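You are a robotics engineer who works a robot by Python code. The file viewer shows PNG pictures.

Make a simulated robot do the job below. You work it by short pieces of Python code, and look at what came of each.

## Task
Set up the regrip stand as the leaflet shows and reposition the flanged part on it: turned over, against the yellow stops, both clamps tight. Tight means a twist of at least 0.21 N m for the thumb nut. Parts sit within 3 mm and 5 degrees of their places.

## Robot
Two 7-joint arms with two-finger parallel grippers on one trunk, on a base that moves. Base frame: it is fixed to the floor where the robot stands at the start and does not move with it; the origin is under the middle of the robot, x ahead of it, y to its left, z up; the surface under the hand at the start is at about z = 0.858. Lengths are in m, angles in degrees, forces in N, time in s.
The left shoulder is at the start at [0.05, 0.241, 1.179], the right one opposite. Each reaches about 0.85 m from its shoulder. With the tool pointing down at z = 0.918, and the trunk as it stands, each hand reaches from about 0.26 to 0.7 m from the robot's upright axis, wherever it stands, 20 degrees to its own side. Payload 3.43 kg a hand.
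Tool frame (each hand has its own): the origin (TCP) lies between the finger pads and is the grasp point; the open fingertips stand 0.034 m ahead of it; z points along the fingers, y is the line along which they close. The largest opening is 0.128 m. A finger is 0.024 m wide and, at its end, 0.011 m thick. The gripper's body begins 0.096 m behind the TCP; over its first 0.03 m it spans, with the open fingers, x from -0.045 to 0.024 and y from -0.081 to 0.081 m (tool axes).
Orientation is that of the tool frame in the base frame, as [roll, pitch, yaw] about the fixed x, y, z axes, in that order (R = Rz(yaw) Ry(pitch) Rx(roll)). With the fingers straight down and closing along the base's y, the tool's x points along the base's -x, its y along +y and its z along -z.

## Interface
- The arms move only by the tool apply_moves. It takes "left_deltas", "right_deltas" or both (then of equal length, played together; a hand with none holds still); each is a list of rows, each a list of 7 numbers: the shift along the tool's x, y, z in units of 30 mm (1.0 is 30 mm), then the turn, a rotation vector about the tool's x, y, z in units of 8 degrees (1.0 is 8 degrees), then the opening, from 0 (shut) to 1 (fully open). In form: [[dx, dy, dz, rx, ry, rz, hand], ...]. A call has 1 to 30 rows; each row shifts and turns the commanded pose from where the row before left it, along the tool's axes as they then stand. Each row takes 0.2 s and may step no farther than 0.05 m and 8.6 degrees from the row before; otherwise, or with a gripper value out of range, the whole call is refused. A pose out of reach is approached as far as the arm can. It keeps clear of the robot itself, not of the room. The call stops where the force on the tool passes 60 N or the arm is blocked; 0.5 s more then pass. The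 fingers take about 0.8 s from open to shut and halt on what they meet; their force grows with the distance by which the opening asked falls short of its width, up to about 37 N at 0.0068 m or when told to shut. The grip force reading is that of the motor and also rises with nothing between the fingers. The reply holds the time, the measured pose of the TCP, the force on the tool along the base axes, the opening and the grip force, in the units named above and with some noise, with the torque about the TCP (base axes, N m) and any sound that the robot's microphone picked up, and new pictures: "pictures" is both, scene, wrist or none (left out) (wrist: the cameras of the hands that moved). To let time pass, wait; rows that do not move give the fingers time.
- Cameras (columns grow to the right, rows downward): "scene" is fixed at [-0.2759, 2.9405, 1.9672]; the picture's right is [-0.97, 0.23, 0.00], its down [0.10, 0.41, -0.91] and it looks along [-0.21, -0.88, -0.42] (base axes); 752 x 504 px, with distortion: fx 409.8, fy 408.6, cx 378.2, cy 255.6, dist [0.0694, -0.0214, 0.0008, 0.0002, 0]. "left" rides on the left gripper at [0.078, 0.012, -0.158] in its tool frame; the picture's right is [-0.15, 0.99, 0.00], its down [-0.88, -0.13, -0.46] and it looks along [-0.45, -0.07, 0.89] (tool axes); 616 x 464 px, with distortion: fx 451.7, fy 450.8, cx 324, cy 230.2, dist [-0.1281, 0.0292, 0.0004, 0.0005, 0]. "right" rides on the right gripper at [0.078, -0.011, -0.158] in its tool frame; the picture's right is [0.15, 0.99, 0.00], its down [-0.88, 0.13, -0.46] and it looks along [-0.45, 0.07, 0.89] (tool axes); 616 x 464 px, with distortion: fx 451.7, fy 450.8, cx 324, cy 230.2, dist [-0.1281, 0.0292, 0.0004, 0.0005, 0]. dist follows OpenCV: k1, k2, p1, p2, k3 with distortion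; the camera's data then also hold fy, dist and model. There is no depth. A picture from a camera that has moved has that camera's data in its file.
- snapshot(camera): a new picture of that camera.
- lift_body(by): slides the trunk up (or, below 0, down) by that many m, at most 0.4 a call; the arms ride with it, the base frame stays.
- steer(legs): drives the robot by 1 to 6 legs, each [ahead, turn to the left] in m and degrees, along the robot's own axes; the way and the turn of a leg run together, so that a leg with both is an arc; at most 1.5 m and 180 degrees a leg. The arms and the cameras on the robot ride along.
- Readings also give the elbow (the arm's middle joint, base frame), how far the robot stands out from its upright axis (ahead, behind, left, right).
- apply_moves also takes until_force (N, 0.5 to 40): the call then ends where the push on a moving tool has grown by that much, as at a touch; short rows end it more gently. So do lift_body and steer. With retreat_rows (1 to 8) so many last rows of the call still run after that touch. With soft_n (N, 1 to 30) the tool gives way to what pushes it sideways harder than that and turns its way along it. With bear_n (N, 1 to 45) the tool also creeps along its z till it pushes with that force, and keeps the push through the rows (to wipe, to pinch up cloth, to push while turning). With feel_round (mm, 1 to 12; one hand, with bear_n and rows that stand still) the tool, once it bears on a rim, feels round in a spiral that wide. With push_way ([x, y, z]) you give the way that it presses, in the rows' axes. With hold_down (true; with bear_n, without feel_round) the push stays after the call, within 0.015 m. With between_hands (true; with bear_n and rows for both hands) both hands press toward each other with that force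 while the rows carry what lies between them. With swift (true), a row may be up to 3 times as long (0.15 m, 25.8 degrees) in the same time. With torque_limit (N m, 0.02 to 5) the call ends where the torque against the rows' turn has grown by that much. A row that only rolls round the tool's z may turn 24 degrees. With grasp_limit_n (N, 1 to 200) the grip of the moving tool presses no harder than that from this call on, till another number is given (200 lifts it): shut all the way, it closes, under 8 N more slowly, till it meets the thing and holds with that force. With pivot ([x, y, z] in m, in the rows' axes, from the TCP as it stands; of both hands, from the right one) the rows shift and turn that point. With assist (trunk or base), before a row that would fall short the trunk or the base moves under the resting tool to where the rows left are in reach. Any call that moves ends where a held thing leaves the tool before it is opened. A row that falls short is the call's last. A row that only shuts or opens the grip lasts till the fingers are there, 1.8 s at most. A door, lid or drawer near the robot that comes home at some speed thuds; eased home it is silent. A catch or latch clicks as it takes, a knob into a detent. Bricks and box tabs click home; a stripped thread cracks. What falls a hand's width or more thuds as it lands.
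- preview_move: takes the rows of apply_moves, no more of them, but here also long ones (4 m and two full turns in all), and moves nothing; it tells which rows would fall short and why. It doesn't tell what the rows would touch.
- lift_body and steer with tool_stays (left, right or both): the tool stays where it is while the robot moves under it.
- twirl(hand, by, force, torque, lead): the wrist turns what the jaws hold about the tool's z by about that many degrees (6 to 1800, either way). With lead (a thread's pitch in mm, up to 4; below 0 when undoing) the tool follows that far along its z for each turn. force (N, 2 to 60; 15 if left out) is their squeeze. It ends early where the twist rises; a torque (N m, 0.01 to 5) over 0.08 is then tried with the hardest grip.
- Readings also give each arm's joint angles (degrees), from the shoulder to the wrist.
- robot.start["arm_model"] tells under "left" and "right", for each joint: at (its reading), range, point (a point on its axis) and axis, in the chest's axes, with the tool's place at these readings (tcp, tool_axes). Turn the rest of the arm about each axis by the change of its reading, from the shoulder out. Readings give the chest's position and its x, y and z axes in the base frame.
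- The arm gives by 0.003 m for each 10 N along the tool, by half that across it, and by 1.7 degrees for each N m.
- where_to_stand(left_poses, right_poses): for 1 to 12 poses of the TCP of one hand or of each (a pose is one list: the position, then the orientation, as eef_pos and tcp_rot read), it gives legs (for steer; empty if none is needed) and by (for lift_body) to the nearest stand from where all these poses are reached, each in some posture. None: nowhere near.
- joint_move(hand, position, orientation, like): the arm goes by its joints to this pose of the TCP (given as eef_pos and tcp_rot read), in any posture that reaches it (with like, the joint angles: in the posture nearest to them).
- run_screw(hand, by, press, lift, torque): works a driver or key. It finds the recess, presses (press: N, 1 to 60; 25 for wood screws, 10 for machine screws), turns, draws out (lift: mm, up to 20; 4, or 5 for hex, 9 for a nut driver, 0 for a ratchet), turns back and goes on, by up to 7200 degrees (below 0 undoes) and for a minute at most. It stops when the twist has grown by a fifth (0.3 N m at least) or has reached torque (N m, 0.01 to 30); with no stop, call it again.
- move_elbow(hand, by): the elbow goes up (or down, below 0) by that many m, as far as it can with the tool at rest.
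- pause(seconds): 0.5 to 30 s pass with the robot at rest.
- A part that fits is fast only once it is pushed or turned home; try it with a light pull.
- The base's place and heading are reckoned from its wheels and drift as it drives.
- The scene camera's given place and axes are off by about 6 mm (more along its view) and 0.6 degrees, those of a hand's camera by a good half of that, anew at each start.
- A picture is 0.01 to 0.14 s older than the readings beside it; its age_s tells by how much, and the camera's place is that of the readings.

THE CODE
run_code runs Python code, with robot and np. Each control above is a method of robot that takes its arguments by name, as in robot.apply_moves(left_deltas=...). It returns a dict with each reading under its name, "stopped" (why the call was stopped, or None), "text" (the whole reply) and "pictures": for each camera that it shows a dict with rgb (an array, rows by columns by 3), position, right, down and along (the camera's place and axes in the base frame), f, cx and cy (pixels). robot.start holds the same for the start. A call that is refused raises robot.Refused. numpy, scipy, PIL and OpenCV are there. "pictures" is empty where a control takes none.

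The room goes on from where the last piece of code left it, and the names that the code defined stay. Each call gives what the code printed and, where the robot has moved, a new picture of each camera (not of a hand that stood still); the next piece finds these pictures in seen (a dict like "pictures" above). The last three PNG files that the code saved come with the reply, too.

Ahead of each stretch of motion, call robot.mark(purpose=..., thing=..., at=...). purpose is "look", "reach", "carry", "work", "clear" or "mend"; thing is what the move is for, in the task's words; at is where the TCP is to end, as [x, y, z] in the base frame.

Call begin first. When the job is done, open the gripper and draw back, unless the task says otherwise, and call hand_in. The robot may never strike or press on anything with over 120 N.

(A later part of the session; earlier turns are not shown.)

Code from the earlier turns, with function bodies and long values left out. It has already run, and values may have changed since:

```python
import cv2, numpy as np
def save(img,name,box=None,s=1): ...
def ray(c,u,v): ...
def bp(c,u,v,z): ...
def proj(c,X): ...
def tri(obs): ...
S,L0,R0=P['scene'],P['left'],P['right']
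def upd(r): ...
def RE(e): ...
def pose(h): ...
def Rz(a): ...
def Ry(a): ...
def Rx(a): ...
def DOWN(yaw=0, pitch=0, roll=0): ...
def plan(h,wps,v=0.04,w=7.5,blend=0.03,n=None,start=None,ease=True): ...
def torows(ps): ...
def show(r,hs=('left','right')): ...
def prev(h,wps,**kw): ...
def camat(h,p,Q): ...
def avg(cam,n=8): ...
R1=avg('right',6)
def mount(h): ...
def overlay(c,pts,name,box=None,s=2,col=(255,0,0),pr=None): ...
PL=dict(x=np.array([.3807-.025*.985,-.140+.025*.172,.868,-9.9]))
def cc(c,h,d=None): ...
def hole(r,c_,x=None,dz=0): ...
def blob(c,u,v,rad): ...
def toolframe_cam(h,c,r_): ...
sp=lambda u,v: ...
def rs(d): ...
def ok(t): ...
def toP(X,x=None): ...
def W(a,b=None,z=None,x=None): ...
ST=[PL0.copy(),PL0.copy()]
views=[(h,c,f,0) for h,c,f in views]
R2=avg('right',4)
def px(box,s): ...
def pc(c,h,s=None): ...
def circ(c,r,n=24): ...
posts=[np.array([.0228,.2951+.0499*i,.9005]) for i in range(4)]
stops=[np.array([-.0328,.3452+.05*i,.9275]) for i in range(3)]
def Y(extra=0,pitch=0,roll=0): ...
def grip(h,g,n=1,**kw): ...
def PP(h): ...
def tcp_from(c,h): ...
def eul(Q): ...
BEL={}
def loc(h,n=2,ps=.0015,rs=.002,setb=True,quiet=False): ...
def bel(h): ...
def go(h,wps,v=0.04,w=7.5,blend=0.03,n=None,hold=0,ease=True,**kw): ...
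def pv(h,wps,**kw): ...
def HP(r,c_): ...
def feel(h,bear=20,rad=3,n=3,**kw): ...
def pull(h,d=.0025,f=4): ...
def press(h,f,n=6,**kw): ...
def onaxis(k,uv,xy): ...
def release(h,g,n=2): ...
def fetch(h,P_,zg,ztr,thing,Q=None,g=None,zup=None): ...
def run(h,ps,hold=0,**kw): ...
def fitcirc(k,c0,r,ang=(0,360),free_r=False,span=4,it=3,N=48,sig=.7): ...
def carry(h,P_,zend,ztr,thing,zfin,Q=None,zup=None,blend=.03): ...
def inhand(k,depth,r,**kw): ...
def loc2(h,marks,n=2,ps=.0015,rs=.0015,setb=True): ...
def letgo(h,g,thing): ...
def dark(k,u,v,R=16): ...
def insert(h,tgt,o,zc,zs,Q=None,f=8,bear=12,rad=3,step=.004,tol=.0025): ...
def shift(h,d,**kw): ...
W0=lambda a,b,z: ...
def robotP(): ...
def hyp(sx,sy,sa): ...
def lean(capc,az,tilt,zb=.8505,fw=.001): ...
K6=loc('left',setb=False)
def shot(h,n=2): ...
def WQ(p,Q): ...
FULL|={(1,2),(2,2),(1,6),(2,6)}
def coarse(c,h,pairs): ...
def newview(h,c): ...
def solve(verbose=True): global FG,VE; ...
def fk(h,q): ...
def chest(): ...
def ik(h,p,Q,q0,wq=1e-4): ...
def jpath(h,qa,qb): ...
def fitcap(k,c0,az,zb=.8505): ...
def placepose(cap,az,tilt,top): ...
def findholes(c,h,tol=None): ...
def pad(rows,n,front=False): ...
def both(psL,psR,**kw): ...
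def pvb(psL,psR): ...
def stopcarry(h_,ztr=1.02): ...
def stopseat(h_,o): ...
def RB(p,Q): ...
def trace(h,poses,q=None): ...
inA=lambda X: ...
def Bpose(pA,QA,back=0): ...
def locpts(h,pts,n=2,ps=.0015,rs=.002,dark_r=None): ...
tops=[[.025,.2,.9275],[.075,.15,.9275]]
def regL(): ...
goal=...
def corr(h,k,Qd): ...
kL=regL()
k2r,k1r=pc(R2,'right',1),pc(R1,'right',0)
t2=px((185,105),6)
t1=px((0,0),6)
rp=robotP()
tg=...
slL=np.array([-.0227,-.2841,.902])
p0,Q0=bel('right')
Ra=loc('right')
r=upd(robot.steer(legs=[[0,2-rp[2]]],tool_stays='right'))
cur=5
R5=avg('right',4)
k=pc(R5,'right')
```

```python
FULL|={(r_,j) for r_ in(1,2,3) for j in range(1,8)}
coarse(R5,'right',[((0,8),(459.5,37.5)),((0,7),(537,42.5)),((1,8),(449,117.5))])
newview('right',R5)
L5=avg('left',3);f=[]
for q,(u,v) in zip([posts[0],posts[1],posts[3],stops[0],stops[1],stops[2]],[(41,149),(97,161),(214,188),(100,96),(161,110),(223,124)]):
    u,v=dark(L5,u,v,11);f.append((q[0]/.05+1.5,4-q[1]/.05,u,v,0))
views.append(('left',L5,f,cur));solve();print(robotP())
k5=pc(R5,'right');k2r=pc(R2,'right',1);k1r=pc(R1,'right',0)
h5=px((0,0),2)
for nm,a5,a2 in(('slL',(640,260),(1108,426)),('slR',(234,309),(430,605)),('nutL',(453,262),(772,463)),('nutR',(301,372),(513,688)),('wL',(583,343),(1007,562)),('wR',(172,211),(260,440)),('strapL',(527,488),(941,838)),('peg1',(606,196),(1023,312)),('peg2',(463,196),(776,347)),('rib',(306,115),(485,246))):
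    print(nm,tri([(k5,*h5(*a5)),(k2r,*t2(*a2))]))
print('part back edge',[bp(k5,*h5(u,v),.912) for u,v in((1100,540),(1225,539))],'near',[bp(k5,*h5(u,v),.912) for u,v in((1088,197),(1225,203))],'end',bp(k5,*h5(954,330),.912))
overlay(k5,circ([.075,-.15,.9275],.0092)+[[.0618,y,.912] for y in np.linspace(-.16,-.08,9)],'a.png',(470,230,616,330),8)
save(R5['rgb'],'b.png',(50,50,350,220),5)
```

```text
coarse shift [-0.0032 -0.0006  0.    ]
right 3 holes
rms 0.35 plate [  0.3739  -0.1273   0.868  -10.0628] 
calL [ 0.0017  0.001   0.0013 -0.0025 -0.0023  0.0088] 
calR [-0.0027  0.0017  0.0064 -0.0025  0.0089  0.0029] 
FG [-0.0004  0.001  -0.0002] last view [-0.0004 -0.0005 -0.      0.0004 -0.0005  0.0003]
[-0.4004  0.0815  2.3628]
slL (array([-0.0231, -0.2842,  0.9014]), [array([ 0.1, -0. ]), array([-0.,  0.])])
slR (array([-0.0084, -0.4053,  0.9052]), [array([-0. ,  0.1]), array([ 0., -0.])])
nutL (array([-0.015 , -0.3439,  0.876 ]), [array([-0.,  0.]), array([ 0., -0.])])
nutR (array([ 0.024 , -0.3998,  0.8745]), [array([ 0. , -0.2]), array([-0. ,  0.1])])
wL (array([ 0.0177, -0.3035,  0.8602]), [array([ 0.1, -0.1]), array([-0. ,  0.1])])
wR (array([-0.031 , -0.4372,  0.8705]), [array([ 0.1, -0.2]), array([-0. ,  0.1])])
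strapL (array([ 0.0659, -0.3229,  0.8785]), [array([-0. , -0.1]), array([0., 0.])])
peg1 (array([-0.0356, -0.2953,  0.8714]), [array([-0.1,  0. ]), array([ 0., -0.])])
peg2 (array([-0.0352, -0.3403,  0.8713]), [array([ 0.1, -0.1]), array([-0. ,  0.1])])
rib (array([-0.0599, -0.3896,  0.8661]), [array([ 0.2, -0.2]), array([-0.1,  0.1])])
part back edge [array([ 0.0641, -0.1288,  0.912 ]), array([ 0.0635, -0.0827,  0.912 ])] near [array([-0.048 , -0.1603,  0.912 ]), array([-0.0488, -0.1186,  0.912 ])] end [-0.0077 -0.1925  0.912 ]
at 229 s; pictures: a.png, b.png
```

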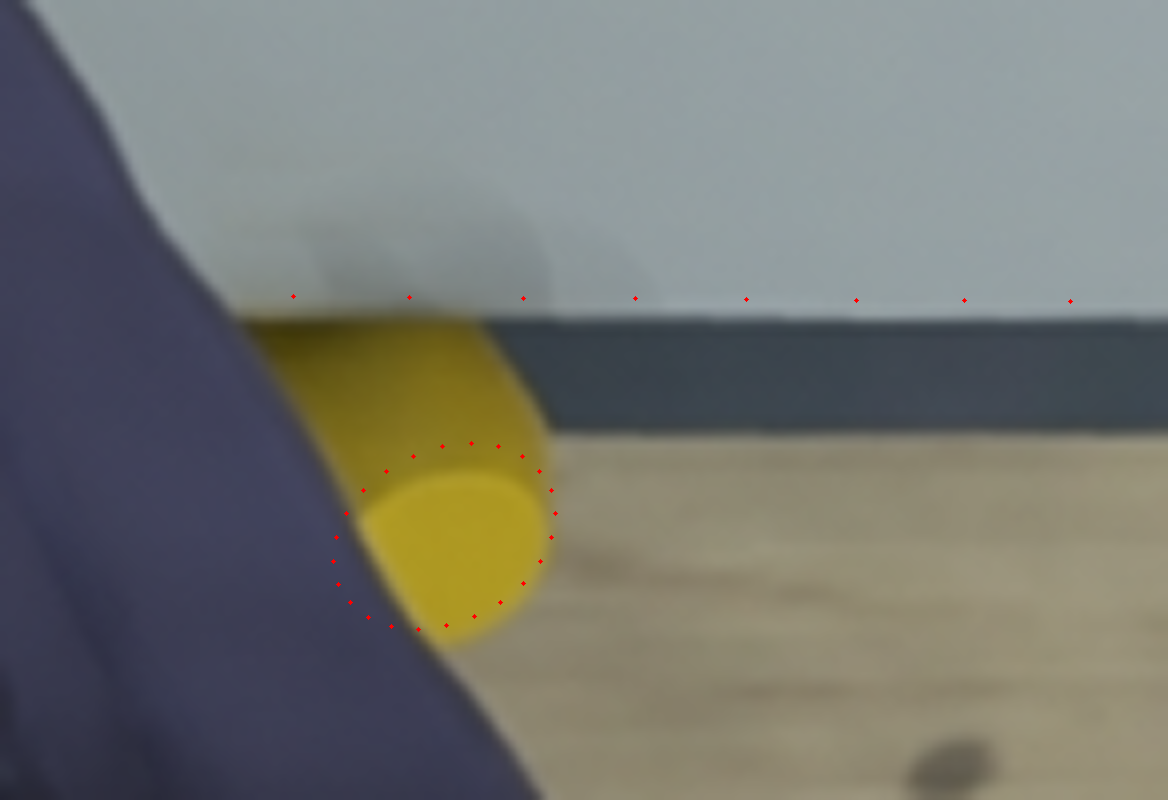

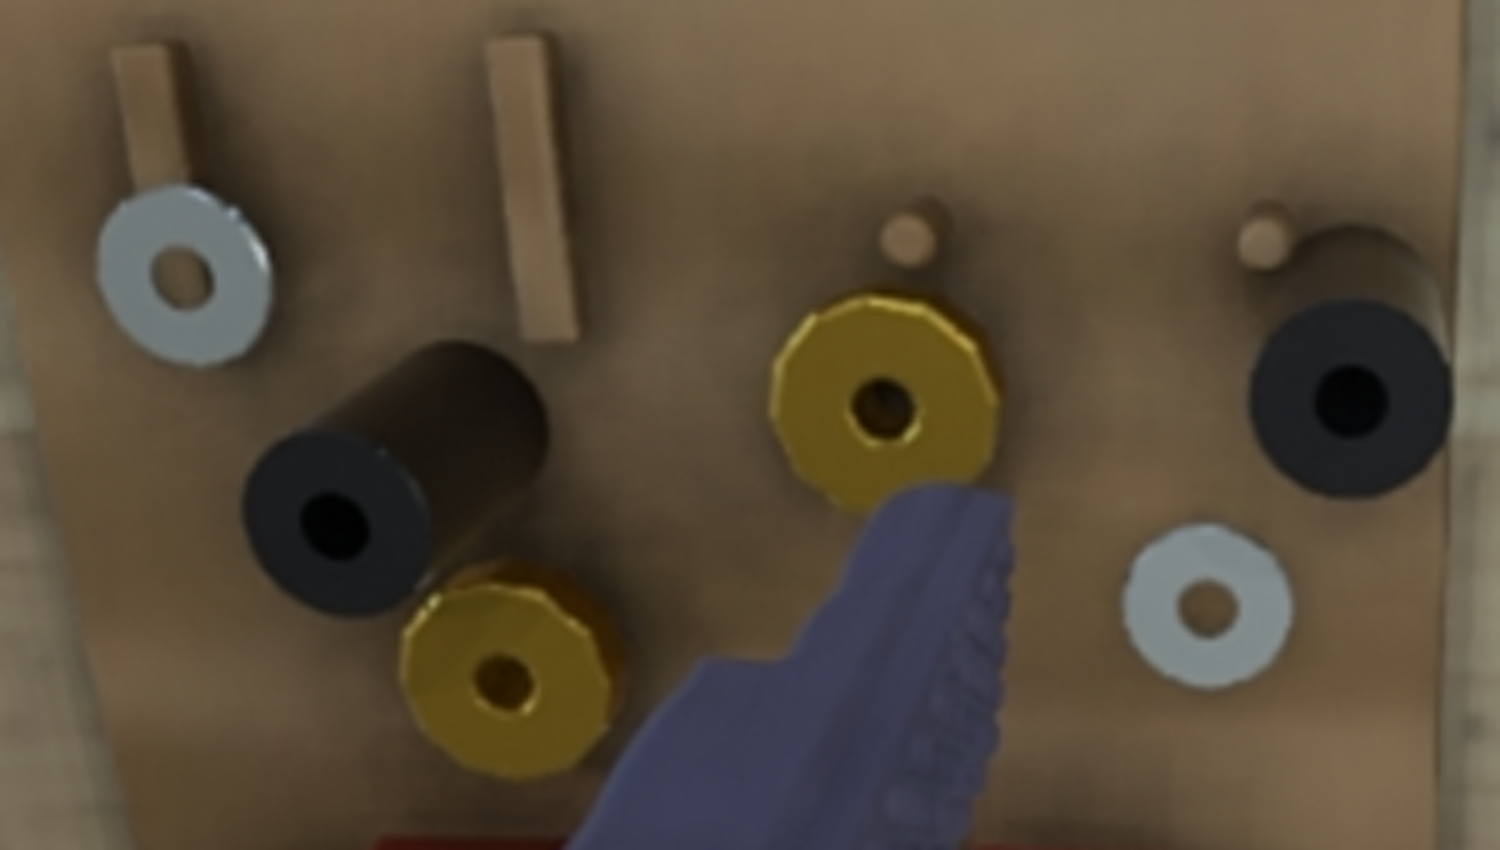

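```python
print('plate far edge k5',[bp(k5,u,v,.868) for u,v in((560,283.6),(600,283.6))],'K6',bp(pc(K6['raw'],'left',1),300,300,.868)[:0])
print('hole 2,8',proj(k5,HP(2,8)),dark(k5,440,188,8))
kk=pc(L0,'left',0);print('plate far edge L0',[bp(kk,u,v,.868) for u,v in((100,166.3),(340,168.3))])
for kk in(k5,Ra):
    print(fitcirc(kk,[.077,-.15,.9275],.0088,ang=(-10,200),span=3))
overlay(Ra,circ([.075,-.15,.9275],.0092)+[[.0618,y,.912] for y in np.linspace(-.16,-.08,9)]+[[.1,y,.868] for y in np.linspace(-.2,-.08,13)]+circ(HP(2,8),.005,10),'a.png',(380,170,616,330),6)
```

```text
plate far edge k5 [array([ 0.1049, -0.0885,  0.868 ]), array([ 0.105 , -0.0529,  0.868 ])] K6 []
hole 2,8 [[439.2562 187.9444]] (np.float64(439.4230062868595), np.float64(188.1309589224557))
plate far edge L0 [array([ 0.1057, -0.0347,  0.868 ]), array([0.1042, 0.2097, 0.868 ])]
(array([ 0.0773, -0.1496,  0.9275]), 0.0088, 0.013884391557703506, 45)
(array([ 0.0768, -0.1498,  0.9275]), 0.0088, 0.1099695306969815, 42)
at 229 s; pictures: a.png
```

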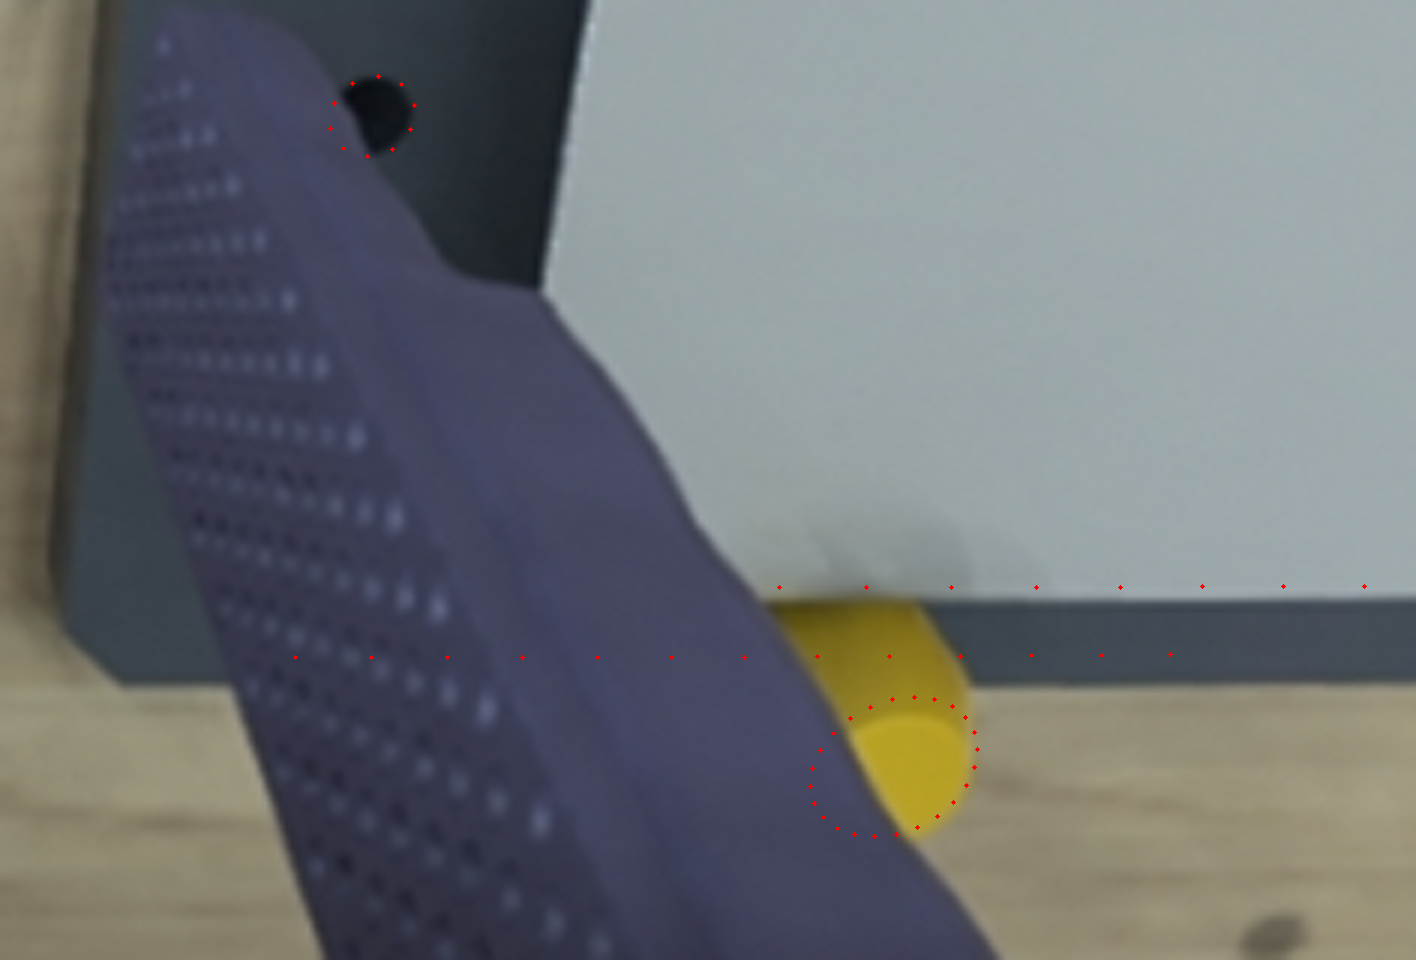

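```python
c,r_,e,n=fitcirc(k5,[-.0231,-.2842,.902],.012,free_r=True);print(c,r_,e);slL=c
c,r_,e,n=fitcirc(k5,[-.0231,-.2842,.902],.0045,free_r=True,span=2.5,N=24);print(c,r_,e)
print(fitcirc(k5,[slL[0],slL[1],.858],.012,ang=(130,200),span=3))
c,r_,e,n=fitcirc(k5,[-.007,-.406,.902],.012,free_r=True);print(c,r_,e);slR=c
k=loc('right')
t=W(slL[0],slL[1],.915)
r=go('right',[(t+[0,0,.035],Y(-8),.038/.128),(t,None,None)],v=.025)
k=loc('right');c,r_,e,n=fitcirc(k,slL,.012,free_r=True,span=6);print(c,r_,e,c-k['tcp'])
overlay(k,circ(c,r_)+circ([c[0],c[1],.858],r_),'a.png',(240,100,410,250),5)
```

```text
[-0.0233 -0.2842  0.902 ] 0.011879669346361149 0.11327531070154412
[-0.0232 -0.2842  0.902 ] 0.004256838773284154 0.021173725912973236
(array([-0.0235, -0.2842,  0.858 ]), 0.012, 0.011434510797452842, 48)
[-0.0073 -0.4066  0.902 ] 0.011975177889849899 0.12343555617956231
right holes 3 e [ 0.0005  0.0003  0.0002 -0.0001  0.0002  0.0003] 
  tcp(plate) [-0.0171 -0.282   1.0048] [-179.85    0.2   172.76] cam-read [-0.0174 -0.2826  1.0048] bel None
t 230.2 stopped: None
  right [0.3017, -0.4036, 0.9147] [-179.8, 0.1, 162.1] F [-0.7, 0.3, 0.6] T [-0.01, -0.02, 0.04] w 0.038 gf 0.1 q [119.0, 81.7, -126.7, 120.4, -90.7, 81.2, -132.2]
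  > right joints allow a turn about the tool's z of: [300.0, -40.0]
  read(plate) [-0.0229 -0.2847  0.9147]
right holes 3 e [-0.0003 -0.0008  0.0003  0.0002 -0.0001 -0.0003] 
  tcp(plate) [-0.0228 -0.2847  0.9144] [-179.73    0.1   172.24] cam-read [-0.0223 -0.2843  0.9151] bel [-0.0233 -0.2842  0.915 ]
[-0.0232 -0.284   0.902 ] 0.01192061832978742 0.12194394618228498 [-0.0004  0.0006 -0.0124]
at 230 s; pictures: scene, right, a.png
```

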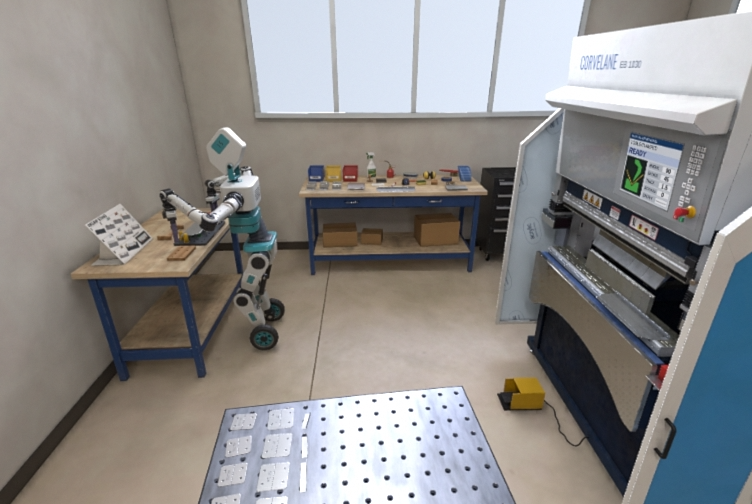

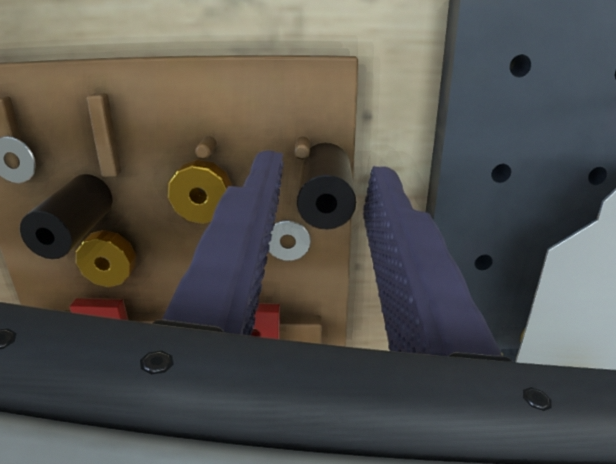

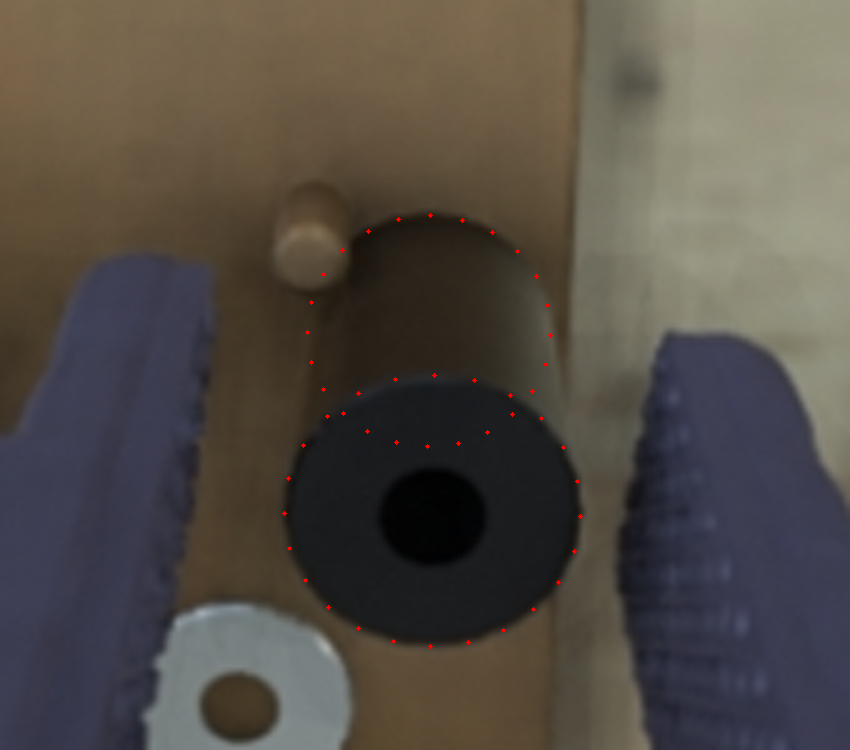

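```python
r=grip('right',0)
k=loc('right');zg=k['tcp'][2];dep=zg-.858
studs={'L':np.array([-.075,.1,.935]),'R':np.array([-.075,-.1,.935])}
def over(s,dep,thing,zfin,Q,gap=.010,ztr=None,off=(0,0)):
    z=.935+gap+dep
    return carry('right',studs[s]-[off[0],off[1],0],z,ztr or z+.028,thing,zfin,Q=Q,blend=.04)
r=over('L',dep,'black sleeve',.868+dep,Y(-8))
k=loc('right')
ct,ot=inhand(k,dep-.044,.012,span=4);cb,ob=inhand(k,dep,.012,ang=(120,230),span=4)
overlay(k,circ(ct,.012)+circ(cb,.012)+circ(studs['L'],.004,10)+circ(HP(0,2),.004,10),'a.png',(240,80,410,250),5)
```

```text
t 230.9 stopped: None
  right [0.3018, -0.4036, 0.9148] [-179.8, 0.2, 161.6] F [0.4, 0.6, 0.9] T [0.01, -0.02, 0.0] w 0.0229 gf 37.1 q [119.0, 81.7, -126.7, 120.4, -90.8, 81.2, -131.6]
  > right joints allow a turn about the tool's z of: [300.0, -40.0]
right holes 4 e [ 0.0004  0.      0.0011 -0.0001 -0.      0.    ] 
  tcp(plate) [-0.0228 -0.2847  0.9146] [-179.81    0.14  171.74] cam-read [-0.0233 -0.2851  0.9155] bel [-0.0228 -0.2847  0.9144]
t 234.8 stopped: None
  right [0.3171, -0.0162, 1.0043] [179.8, 0.2, 162.0] F [0.0, -0.4, -1.4] T [-0.02, 0.03, 0.04] w 0.0228 gf 36.8 q [118.7, 12.0, -104.1, 113.3, -66.5, 72.7, -75.3]
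  > right joints allow a turn about the tool's z of: [260.0, -100.0]
  read(plate) [-0.0754  0.0995  1.0043]
right holes 6 e [ 0.0006 -0.0005 -0.0007  0.0003 -0.0002  0.0005] 
  tcp(plate) [-0.0768  0.0993  1.0038] [179.78   0.07 172.21] cam-read [-0.0759  0.0987  1.0034] bel [-0.075   0.1     1.0016]
held centre [-0.0774  0.0995  0.9912] r 0.012 err 0.14 47 offset from tcp [-0.0006  0.0002 -0.0126]
held centre [-0.0771  0.0996  0.9472] r 0.012 err 0.12 48 offset from tcp [-0.0003  0.0003 -0.0566]
at 235 s; pictures: scene, right, a.png
```

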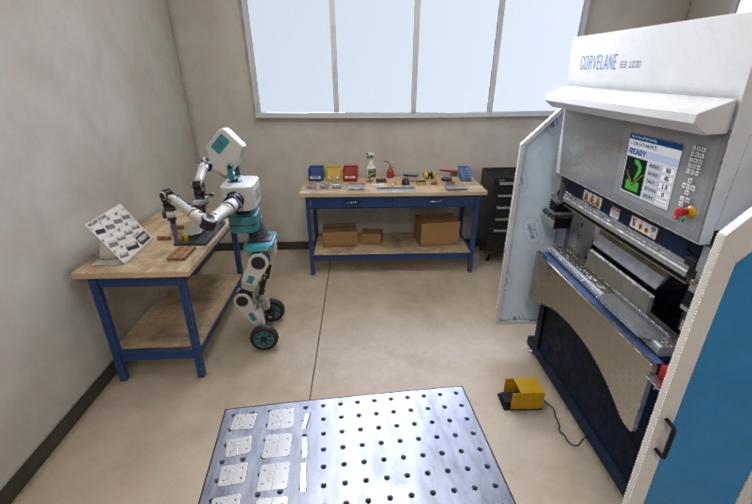

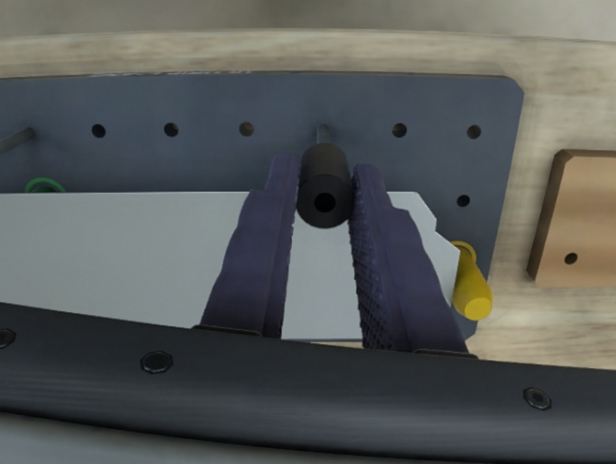

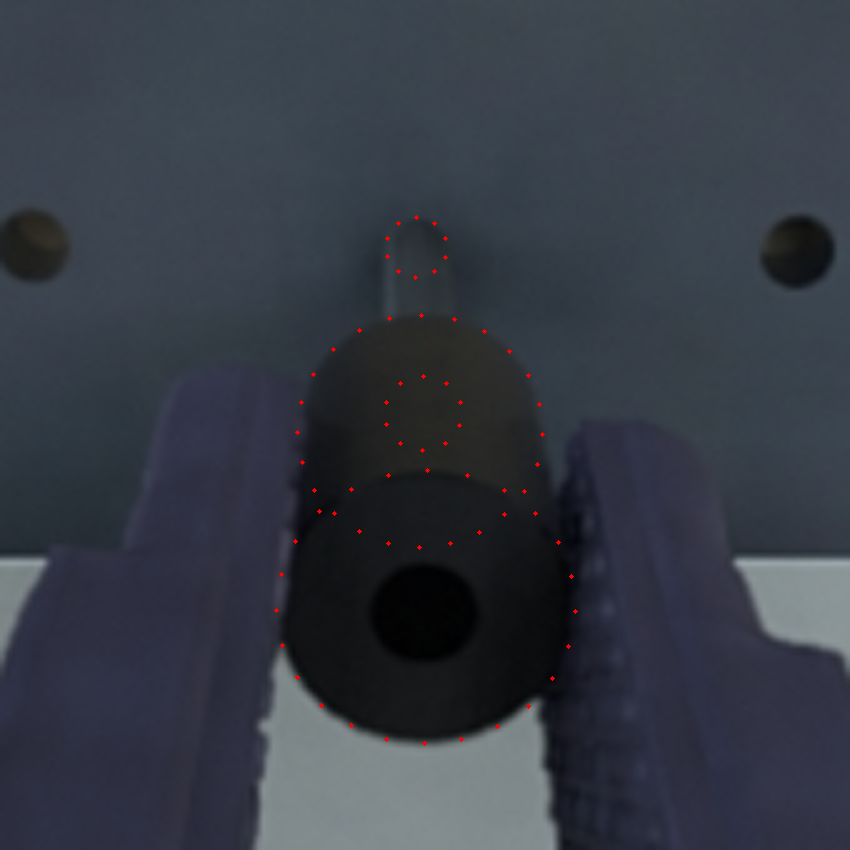

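```python
r=insert('right',studs['L'],(ob+ot)/2*[1,1,0]*0+ob,.935+dep,.868+dep,f=5,bear=8,rad=2.5,step=.005)
k=loc('right');ct,ot=inhand(k,k['tcp'][2]-.912,.012,span=4)
```

```text
t 237.4 stopped: stopped in row 10 (right hand): the force on the tool changed by as much as was asked; the commanded pose now lies on the row's line, as far along as the tool got
  right [0.3159, -0.0165, 0.965] [179.8, -0.4, 162.1] F [0.2, 0.2, -1.5] T [0.0, 0.03, -0.01] w 0.0217 gf 37.1 q [114.8, 10.6, -108.1, 113.8, -71.4, 68.8, -73.8]
  > right joints allow a turn about the tool's z of: [270.0, -100.0]
  > stopped in row 10 (right hand): the force on the tool changed by as much as was asked; the commanded pose now lies on the row's line, as far along as the tool got
  read(plate) [-0.0765  0.099   0.965 ]
t 243.5 stopped: stopped in row 3 (right hand): it sank and bears again, or is held from two sides; the commanded pose is now the measured one
  right [0.319, -0.0167, 0.9247] [179.9, -1.8, 162.0] F [1.1, 0.6, -0.1] T [0.01, 0.0, -0.03] w 0.0217 gf 37.4 q [109.9, 9.5, -111.7, 112.5, -75.7, 65.8, -73.7]
  > right joints allow a turn about the tool's z of: [270.0, -100.0]
  > the right tool went since the first touch: [0.0013, -0.0003, -0.0356]
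  > stopped in row 3 (right hand): it sank and bears again, or is held from two sides; the commanded pose is now the measured one
  read(plate) [-0.0734  0.0993  0.9247]
right holes 6 e [ 0.0003 -0.0016  0.0006  0.0004 -0.0003  0.0014] 
  tcp(plate) [-0.0737  0.0999  0.9247] [179.98  -1.87 172.17] cam-read [-0.0724  0.0996  0.9259] bel None
held centre [-0.0748  0.1001  0.912 ] r 0.012 err 0.25 40 offset from tcp [-0.0011  0.0002 -0.0127]
at 243 s; pictures: scene, right
```

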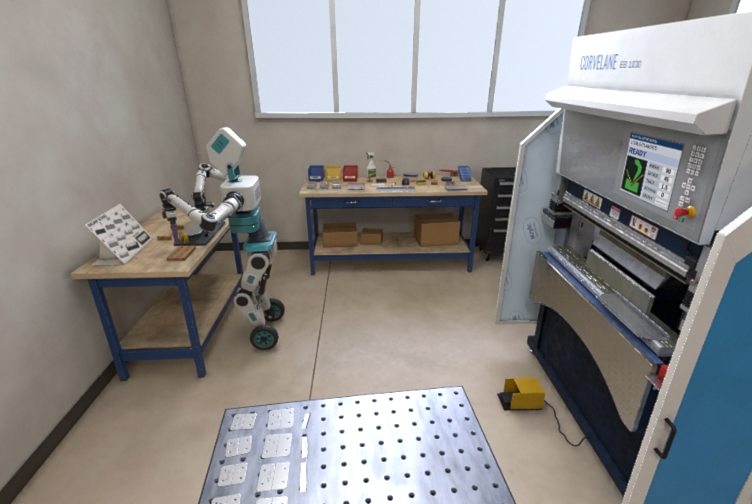

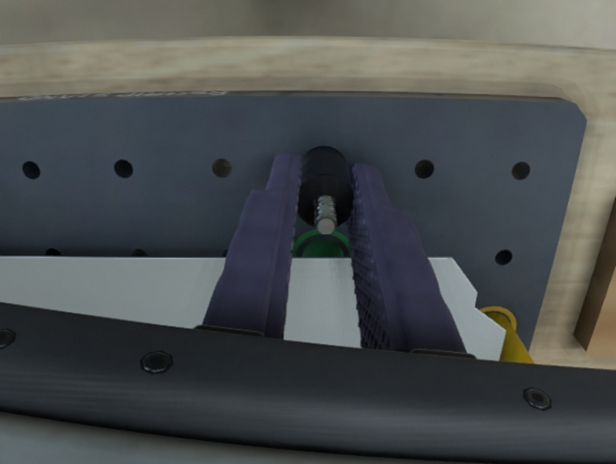

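```python
OR=.038/.128
letgo('right',OR,'black sleeve')
r=fetch('right',slR,.915,.995,'black sleeve',Q=Y(-8))
trayH=[]
k=shot('right');c,r_,e,n=fitcirc(k,slR,.012,span=7);d=c-k['tcp'];print(c,e,n,d)
overlay(k,circ(c,.012)+circ([c[0],c[1],.858],.012),'a.png',(160,100,460,300),4);KT=k
```

```text
t 244.2 stopped: None
  right [0.3189, -0.0167, 0.9247] [179.9, -1.9, 162.0] F [0.6, 0.9, -0.1] T [-0.03, 0.01, 0.01] w 0.0377 gf 0.0 q [109.9, 9.5, -111.7, 112.5, -75.7, 65.8, -73.7]
  > right joints allow a turn about the tool's z of: [270.0, -100.0]
t 248.7 stopped: None
  right [0.2953, -0.5274, 0.9159] [179.9, 0.2, 161.7] F [-0.6, 0.5, 0.3] T [0.0, -0.01, -0.01] w 0.0377 gf 0.1 q [110.0, 90.1, -115.3, 102.6, -91.2, 84.7, -156.6]
  > right joints allow a turn about the tool's z of: [320.0, -10.0]
  read(plate) [-0.0075 -0.4077  0.9159]
[-0.0061 -0.407   0.902 ] 0.22641981508039352 47 [ 0.001   0.0015 -0.0142]
at 249 s; pictures: scene, right, a.png
```

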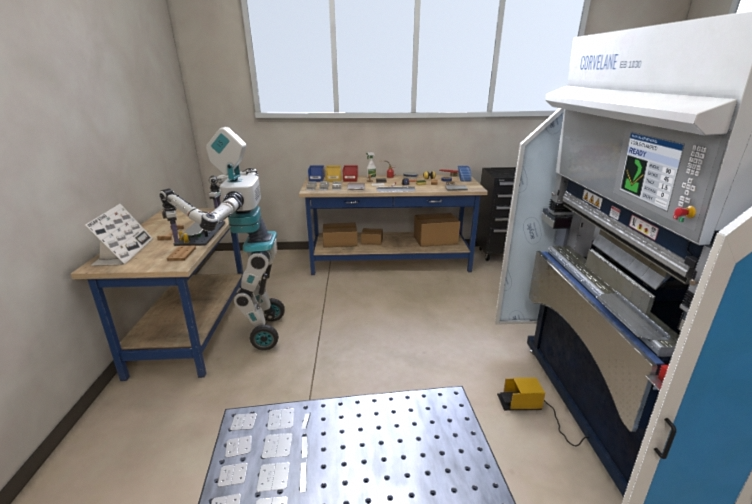

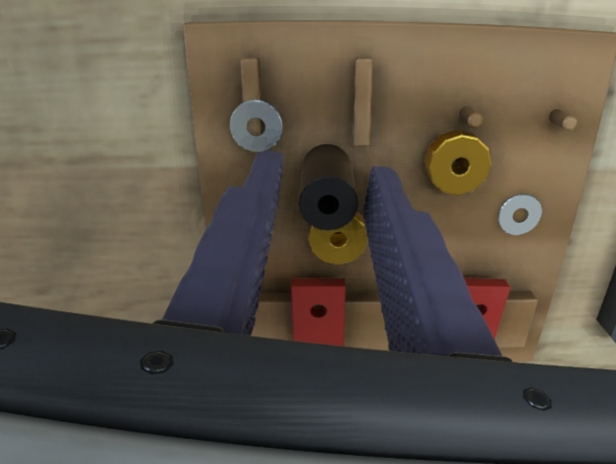

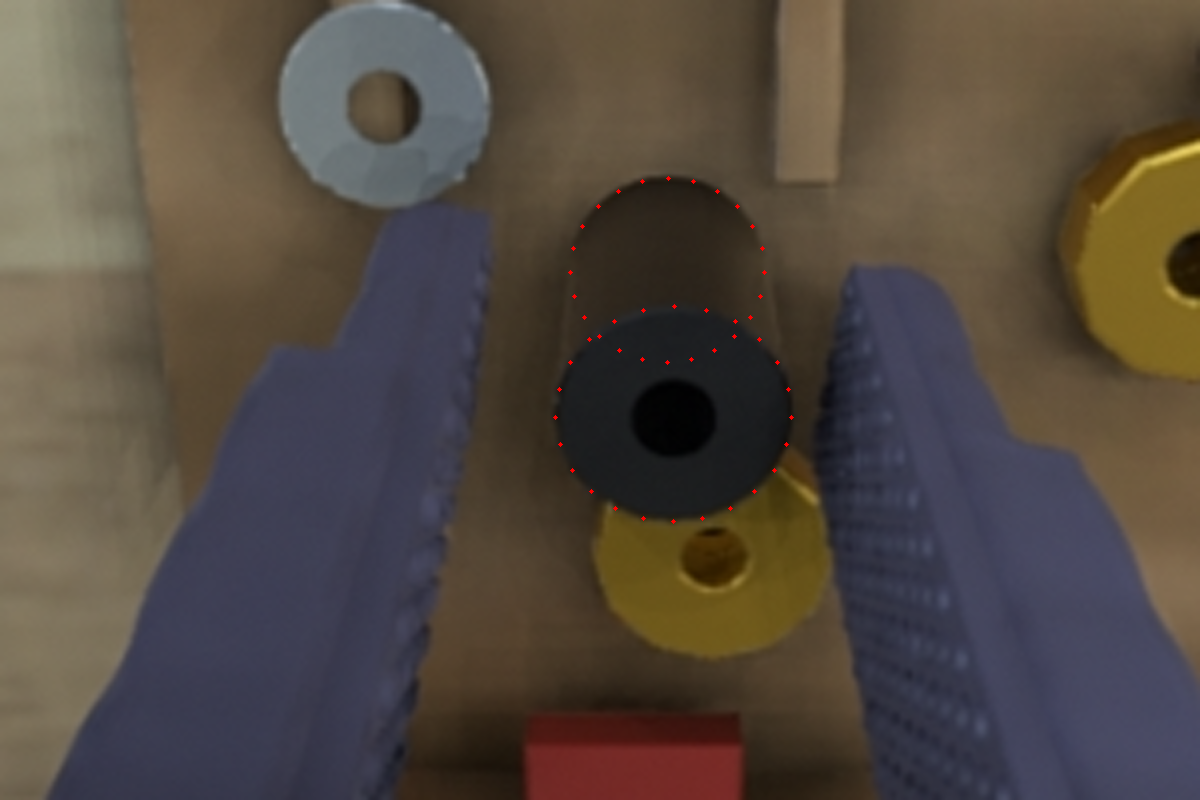

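```python
r=grip('right',0)
k=shot('right');zg=(k['tcp'][2]+PP('right')[2])/2;dep=zg-.858
BEL['right']=(W((k['tcp']+PP('right'))/2),bel('right')[1])
r=over('R',dep,'black sleeve',.868+dep,Y(-8))
k=loc('right')
ct,ot=inhand(k,dep-.044,.012,span=4);cb,ob=inhand(k,dep,.012,ang=(120,230),span=4)
overlay(k,circ(ct,.012)+circ(cb,.012)+circ(studs['R'],.004,10)+circ(HP(0,6),.004,10),'a.png',(240,80,410,250),5)
```

```text
t 249.7 stopped: None
  right [0.2954, -0.5269, 0.916] [179.9, 0.2, 161.7] F [0.5, -0.2, 0.1] T [0.0, 0.01, 0.01] w 0.0231 gf 36.8 q [110.0, 90.1, -115.2, 102.7, -91.2, 84.7, -156.5]
  > right joints allow a turn about the tool's z of: [320.0, -10.0]
t 253.3 stopped: None
  right [0.2826, -0.2135, 1.0026] [179.9, 0.2, 161.7] F [-0.2, 0.2, -1.6] T [-0.02, 0.0, -0.03] w 0.0231 gf 37.2 q [119.9, 54.2, -108.6, 134.8, -73.6, 82.5, -92.5]
  > right joints allow a turn about the tool's z of: [270.0, -80.0]
  read(plate) [-0.0749 -0.1008  1.0026]
right holes 6 e [ 0.0005 -0.0001 -0.0005 -0.0001 -0.0001 -0.    ] 
  tcp(plate) [-0.0758 -0.1006  1.0016] [179.84   0.17 171.86] cam-read [-0.0755 -0.1011  1.0012] bel [-0.075  -0.1     1.0026]
held centre [-0.0752 -0.1006  0.988 ] r 0.012 err 0.13 47 offset from tcp [ 0.0006 -0.     -0.0136]
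held centre [-0.0753 -0.1005  0.944 ] r 0.012 err 0.12 48 offset from tcp [ 0.0005  0.0001 -0.0576]
at 253 s; pictures: scene, right, a.png
```

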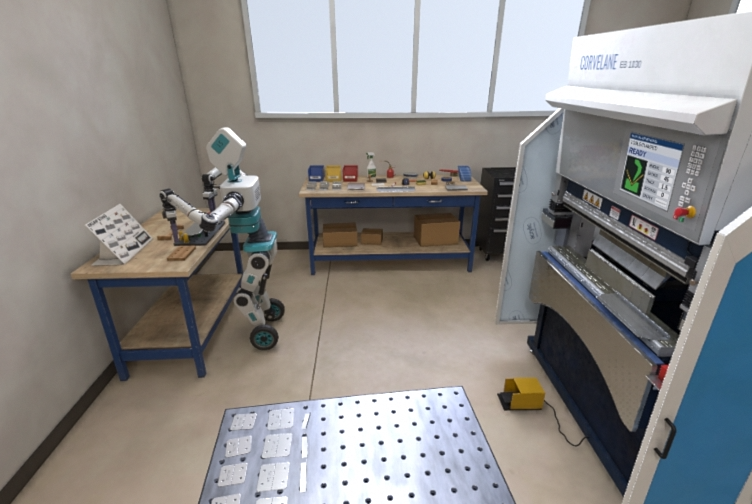

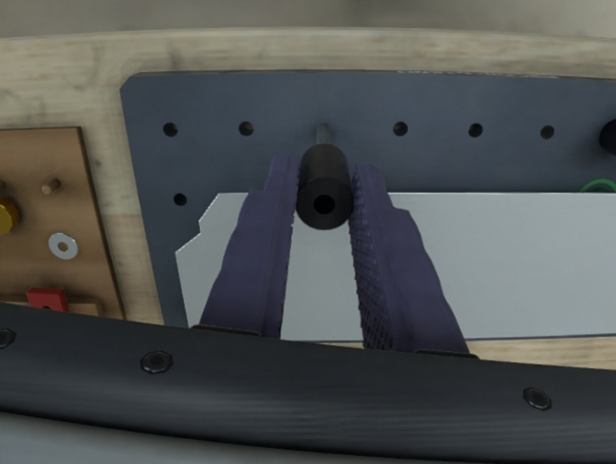

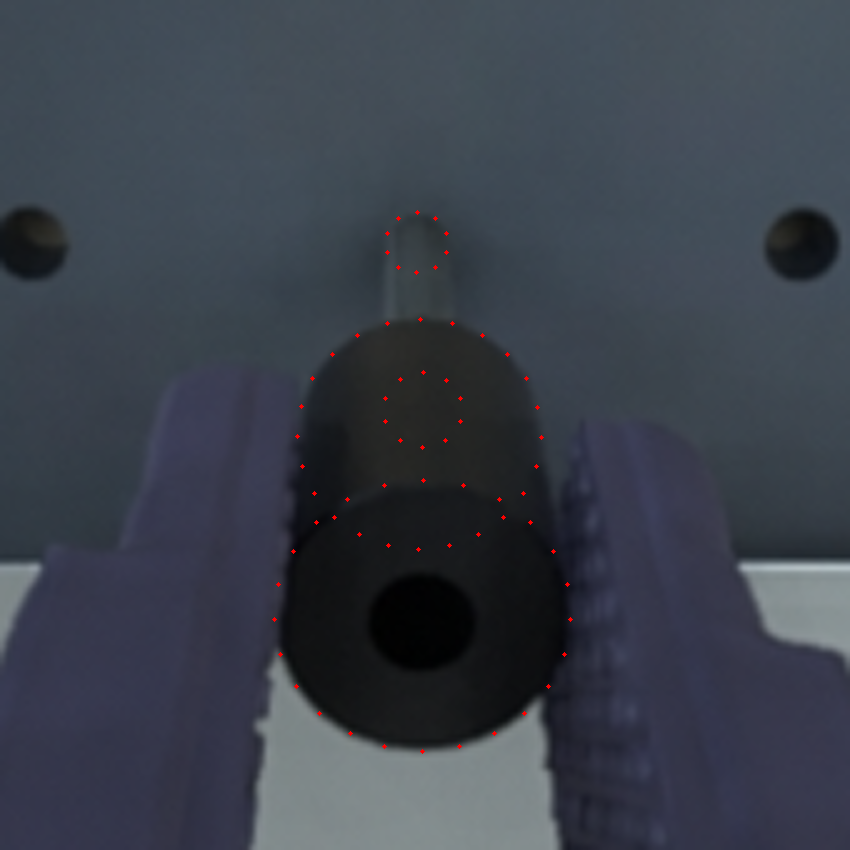

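```python
r=insert('right',studs['R'],ob,.935+dep,.868+dep,f=10,bear=8,rad=2.5,step=.005)
k=loc('right');ct,ot=inhand(k,k['tcp'][2]-.912,.012,span=4)
k5=pc(R5,'right');k2r=pc(R2,'right',1);k1r=pc(R1,'right',0)
print('L rear top corners',tri([(k2r,*t2(865,772)),(k1r,*t1(851,328))]),tri([(k2r,*t2(1007,763)),(k1r,*t1(1006,380))]))
print('L tip corners',tri([(k2r,*t2(930,1086)),(k1r,*t1(803,742)),(k5,*h5(509,618))]),tri([(k2r,*t2(996,1080)),(k1r,*t1(875,766)),(k5,*h5(545,618))]))
print('R tip corners',tri([(k2r,*t2(525,1133)),(k1r,*t1(345,603))]),tri([(k2r,*t2(590,1124)),(k1r,*t1(418,624))]))
print('bar',tri([(k2r,*t2(1127,794)),(k1r,*t1(1136,493)),(k5,*h5(633,478))]),tri([(k2r,*t2(1144,942)),(k1r,*t1(1098,687)),(k5,*h5(632,557))]))
print('hole',tri([(k2r,*t2(941,838)),(k1r,*t1(909,436)),(k5,*h5(527,488))]))
```

```text
t 257.5 stopped: stopped in row 17 (right hand): the force on the tool changed by as much as was asked; the commanded pose now lies on the row's line, as far along as the tool got
  right [0.2834, -0.2124, 0.9251] [180.0, 0.2, 161.7] F [-0.5, -0.4, 1.0] T [-0.06, 0.02, 0.0] w 0.0231 gf 37.3 q [109.8, 52.7, -115.8, 135.8, -88.8, 74.7, -89.0]
  > right joints allow a turn about the tool's z of: [260.0, -80.0]
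  > stopped in row 17 (right hand): the force on the tool changed by as much as was asked; the commanded pose now lies on the row's line, as far along as the tool got
  read(plate) [-0.0743 -0.0996  0.9251]
right holes 5 e [ 0.0005  0.0001 -0.0001 -0.0003 -0.0002 -0.0007] 
  tcp(plate) [-0.0748 -0.0996  0.9251] [179.96   0.2  171.84] cam-read [-0.0749 -0.1     0.925 ] bel None
held centre [-0.0745 -0.0997  0.912 ] r 0.012 err 0.3 40 offset from tcp [ 0.0004 -0.0001 -0.0131]
L rear top corners (array([ 0.0534, -0.3364,  0.8717]), [array([-0.3,  0.4]), array([ 0.5, -0.3])]) (array([ 0.0537, -0.3087,  0.8746]), [array([-0.2,  0.3]), array([ 0.3, -0.2])])
L tip corners (array([ 0.1254, -0.3324,  0.8758]), [array([-0. ,  0.2]), array([-0.5,  0. ]), array([ 0.7, -0.5])]) (array([ 0.1257, -0.3188,  0.8756]), [array([-0., -0.]), array([-0., -0.]), array([0.1, 0. ])])
R tip corners (array([ 0.1253, -0.4172,  0.8746]), [array([ 0.1, -0.2]), array([-0.2,  0.1])]) (array([ 0.1251, -0.4034,  0.8746]), [array([ 0. , -0.1]), array([-0.1,  0. ])])
bar (array([ 0.0675, -0.2855,  0.8673]), [array([ 0.1, -0.1]), array([ 0.1, -0. ]), array([-0.2,  0.1])]) (array([ 0.1029, -0.2852,  0.8661]), [array([-0.1, -0. ]), array([ 0.1, -0. ]), array([0.1, 0.1])])
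hole (array([ 0.0677, -0.3231,  0.8752]), [array([-0.1,  0. ]), array([-0.2,  0. ]), array([ 0.4, -0.1])])
at 258 s; pictures: scene, right
```

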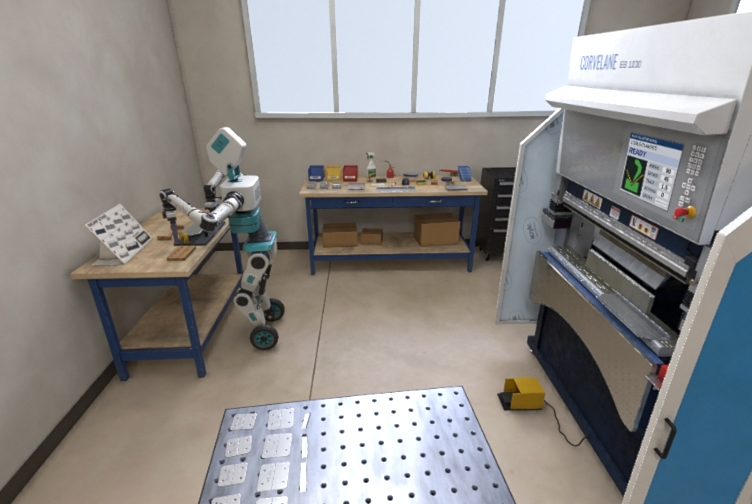

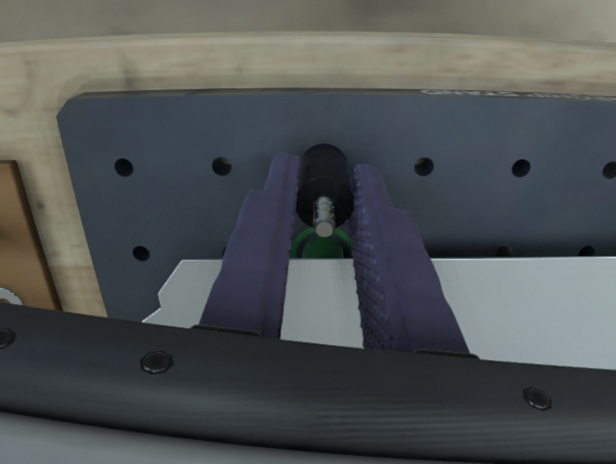

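```python
OT=.044/.128
straps={'L':(np.array([.0677,-.3231,.8748]),-2.5),'R':(np.array([.0667,-.4099,.8748]),-.4)}
def strapgrasp(s):
    h0,az=straps[s];return h0+Rz(az)@[.013,0,0],az
letgo('right',OR,'black sleeve')
g,az=strapgrasp('L')
r=fetch('right',g,.917,.995,'red strap',Q=Y(az),g=OT)
k=shot('right')
def strapmodel(h0,az,z=None):
    pts=[(-.014,-.014),(-.014,.014),(.03,.014),(.058,.007),(.058,-.007),(.03,-.014)];o=[]
    for a,b in zip(pts,pts[1:]+pts[:1]):
        o+=[h0+Rz(az)@np.r_[np.array(a)+(np.array(b)-a)*t,0] for t in np.linspace(0,1,6)[:-1]]
    return o+circ(h0,.0043,12)
c,r_,e,n=fitcirc(k,straps['L'][0],.0043,span=6,N=24);print(c,e,n,'tcp',k['tcp'],PP('right'))
overlay(k,strapmodel(c,az),'a.png',(220,100,440,320),5)
```

```text
t 258.3 stopped: None
  right [0.2834, -0.2124, 0.9251] [180.0, 0.2, 161.7] F [0.2, -0.3, -0.5] T [0.01, 0.01, 0.03] w 0.0381 gf 0.0 q [109.8, 52.7, -115.8, 135.7, -88.8, 74.7, -89.0]
  > right joints allow a turn about the tool's z of: [260.0, -80.0]
t 261.9 stopped: None
  right [0.3978, -0.4607, 0.9174] [-179.9, -0.1, 167.4] F [0.3, 0.2, -0.8] T [0.0, 0.02, 0.01] w 0.0432 gf 0.1 q [107.7, 67.7, -117.5, 92.8, -83.8, 78.8, -152.0]
  > right joints allow a turn about the tool's z of: [320.0, -20.0]
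  read(plate) [ 0.0817 -0.3241  0.9174]
[ 0.0691 -0.3231  0.8748] 0.5853155045311554 24 tcp [ 0.0822 -0.3236  0.9186] [ 0.0817 -0.3241  0.9174]
at 262 s; pictures: scene, right, a.png
```

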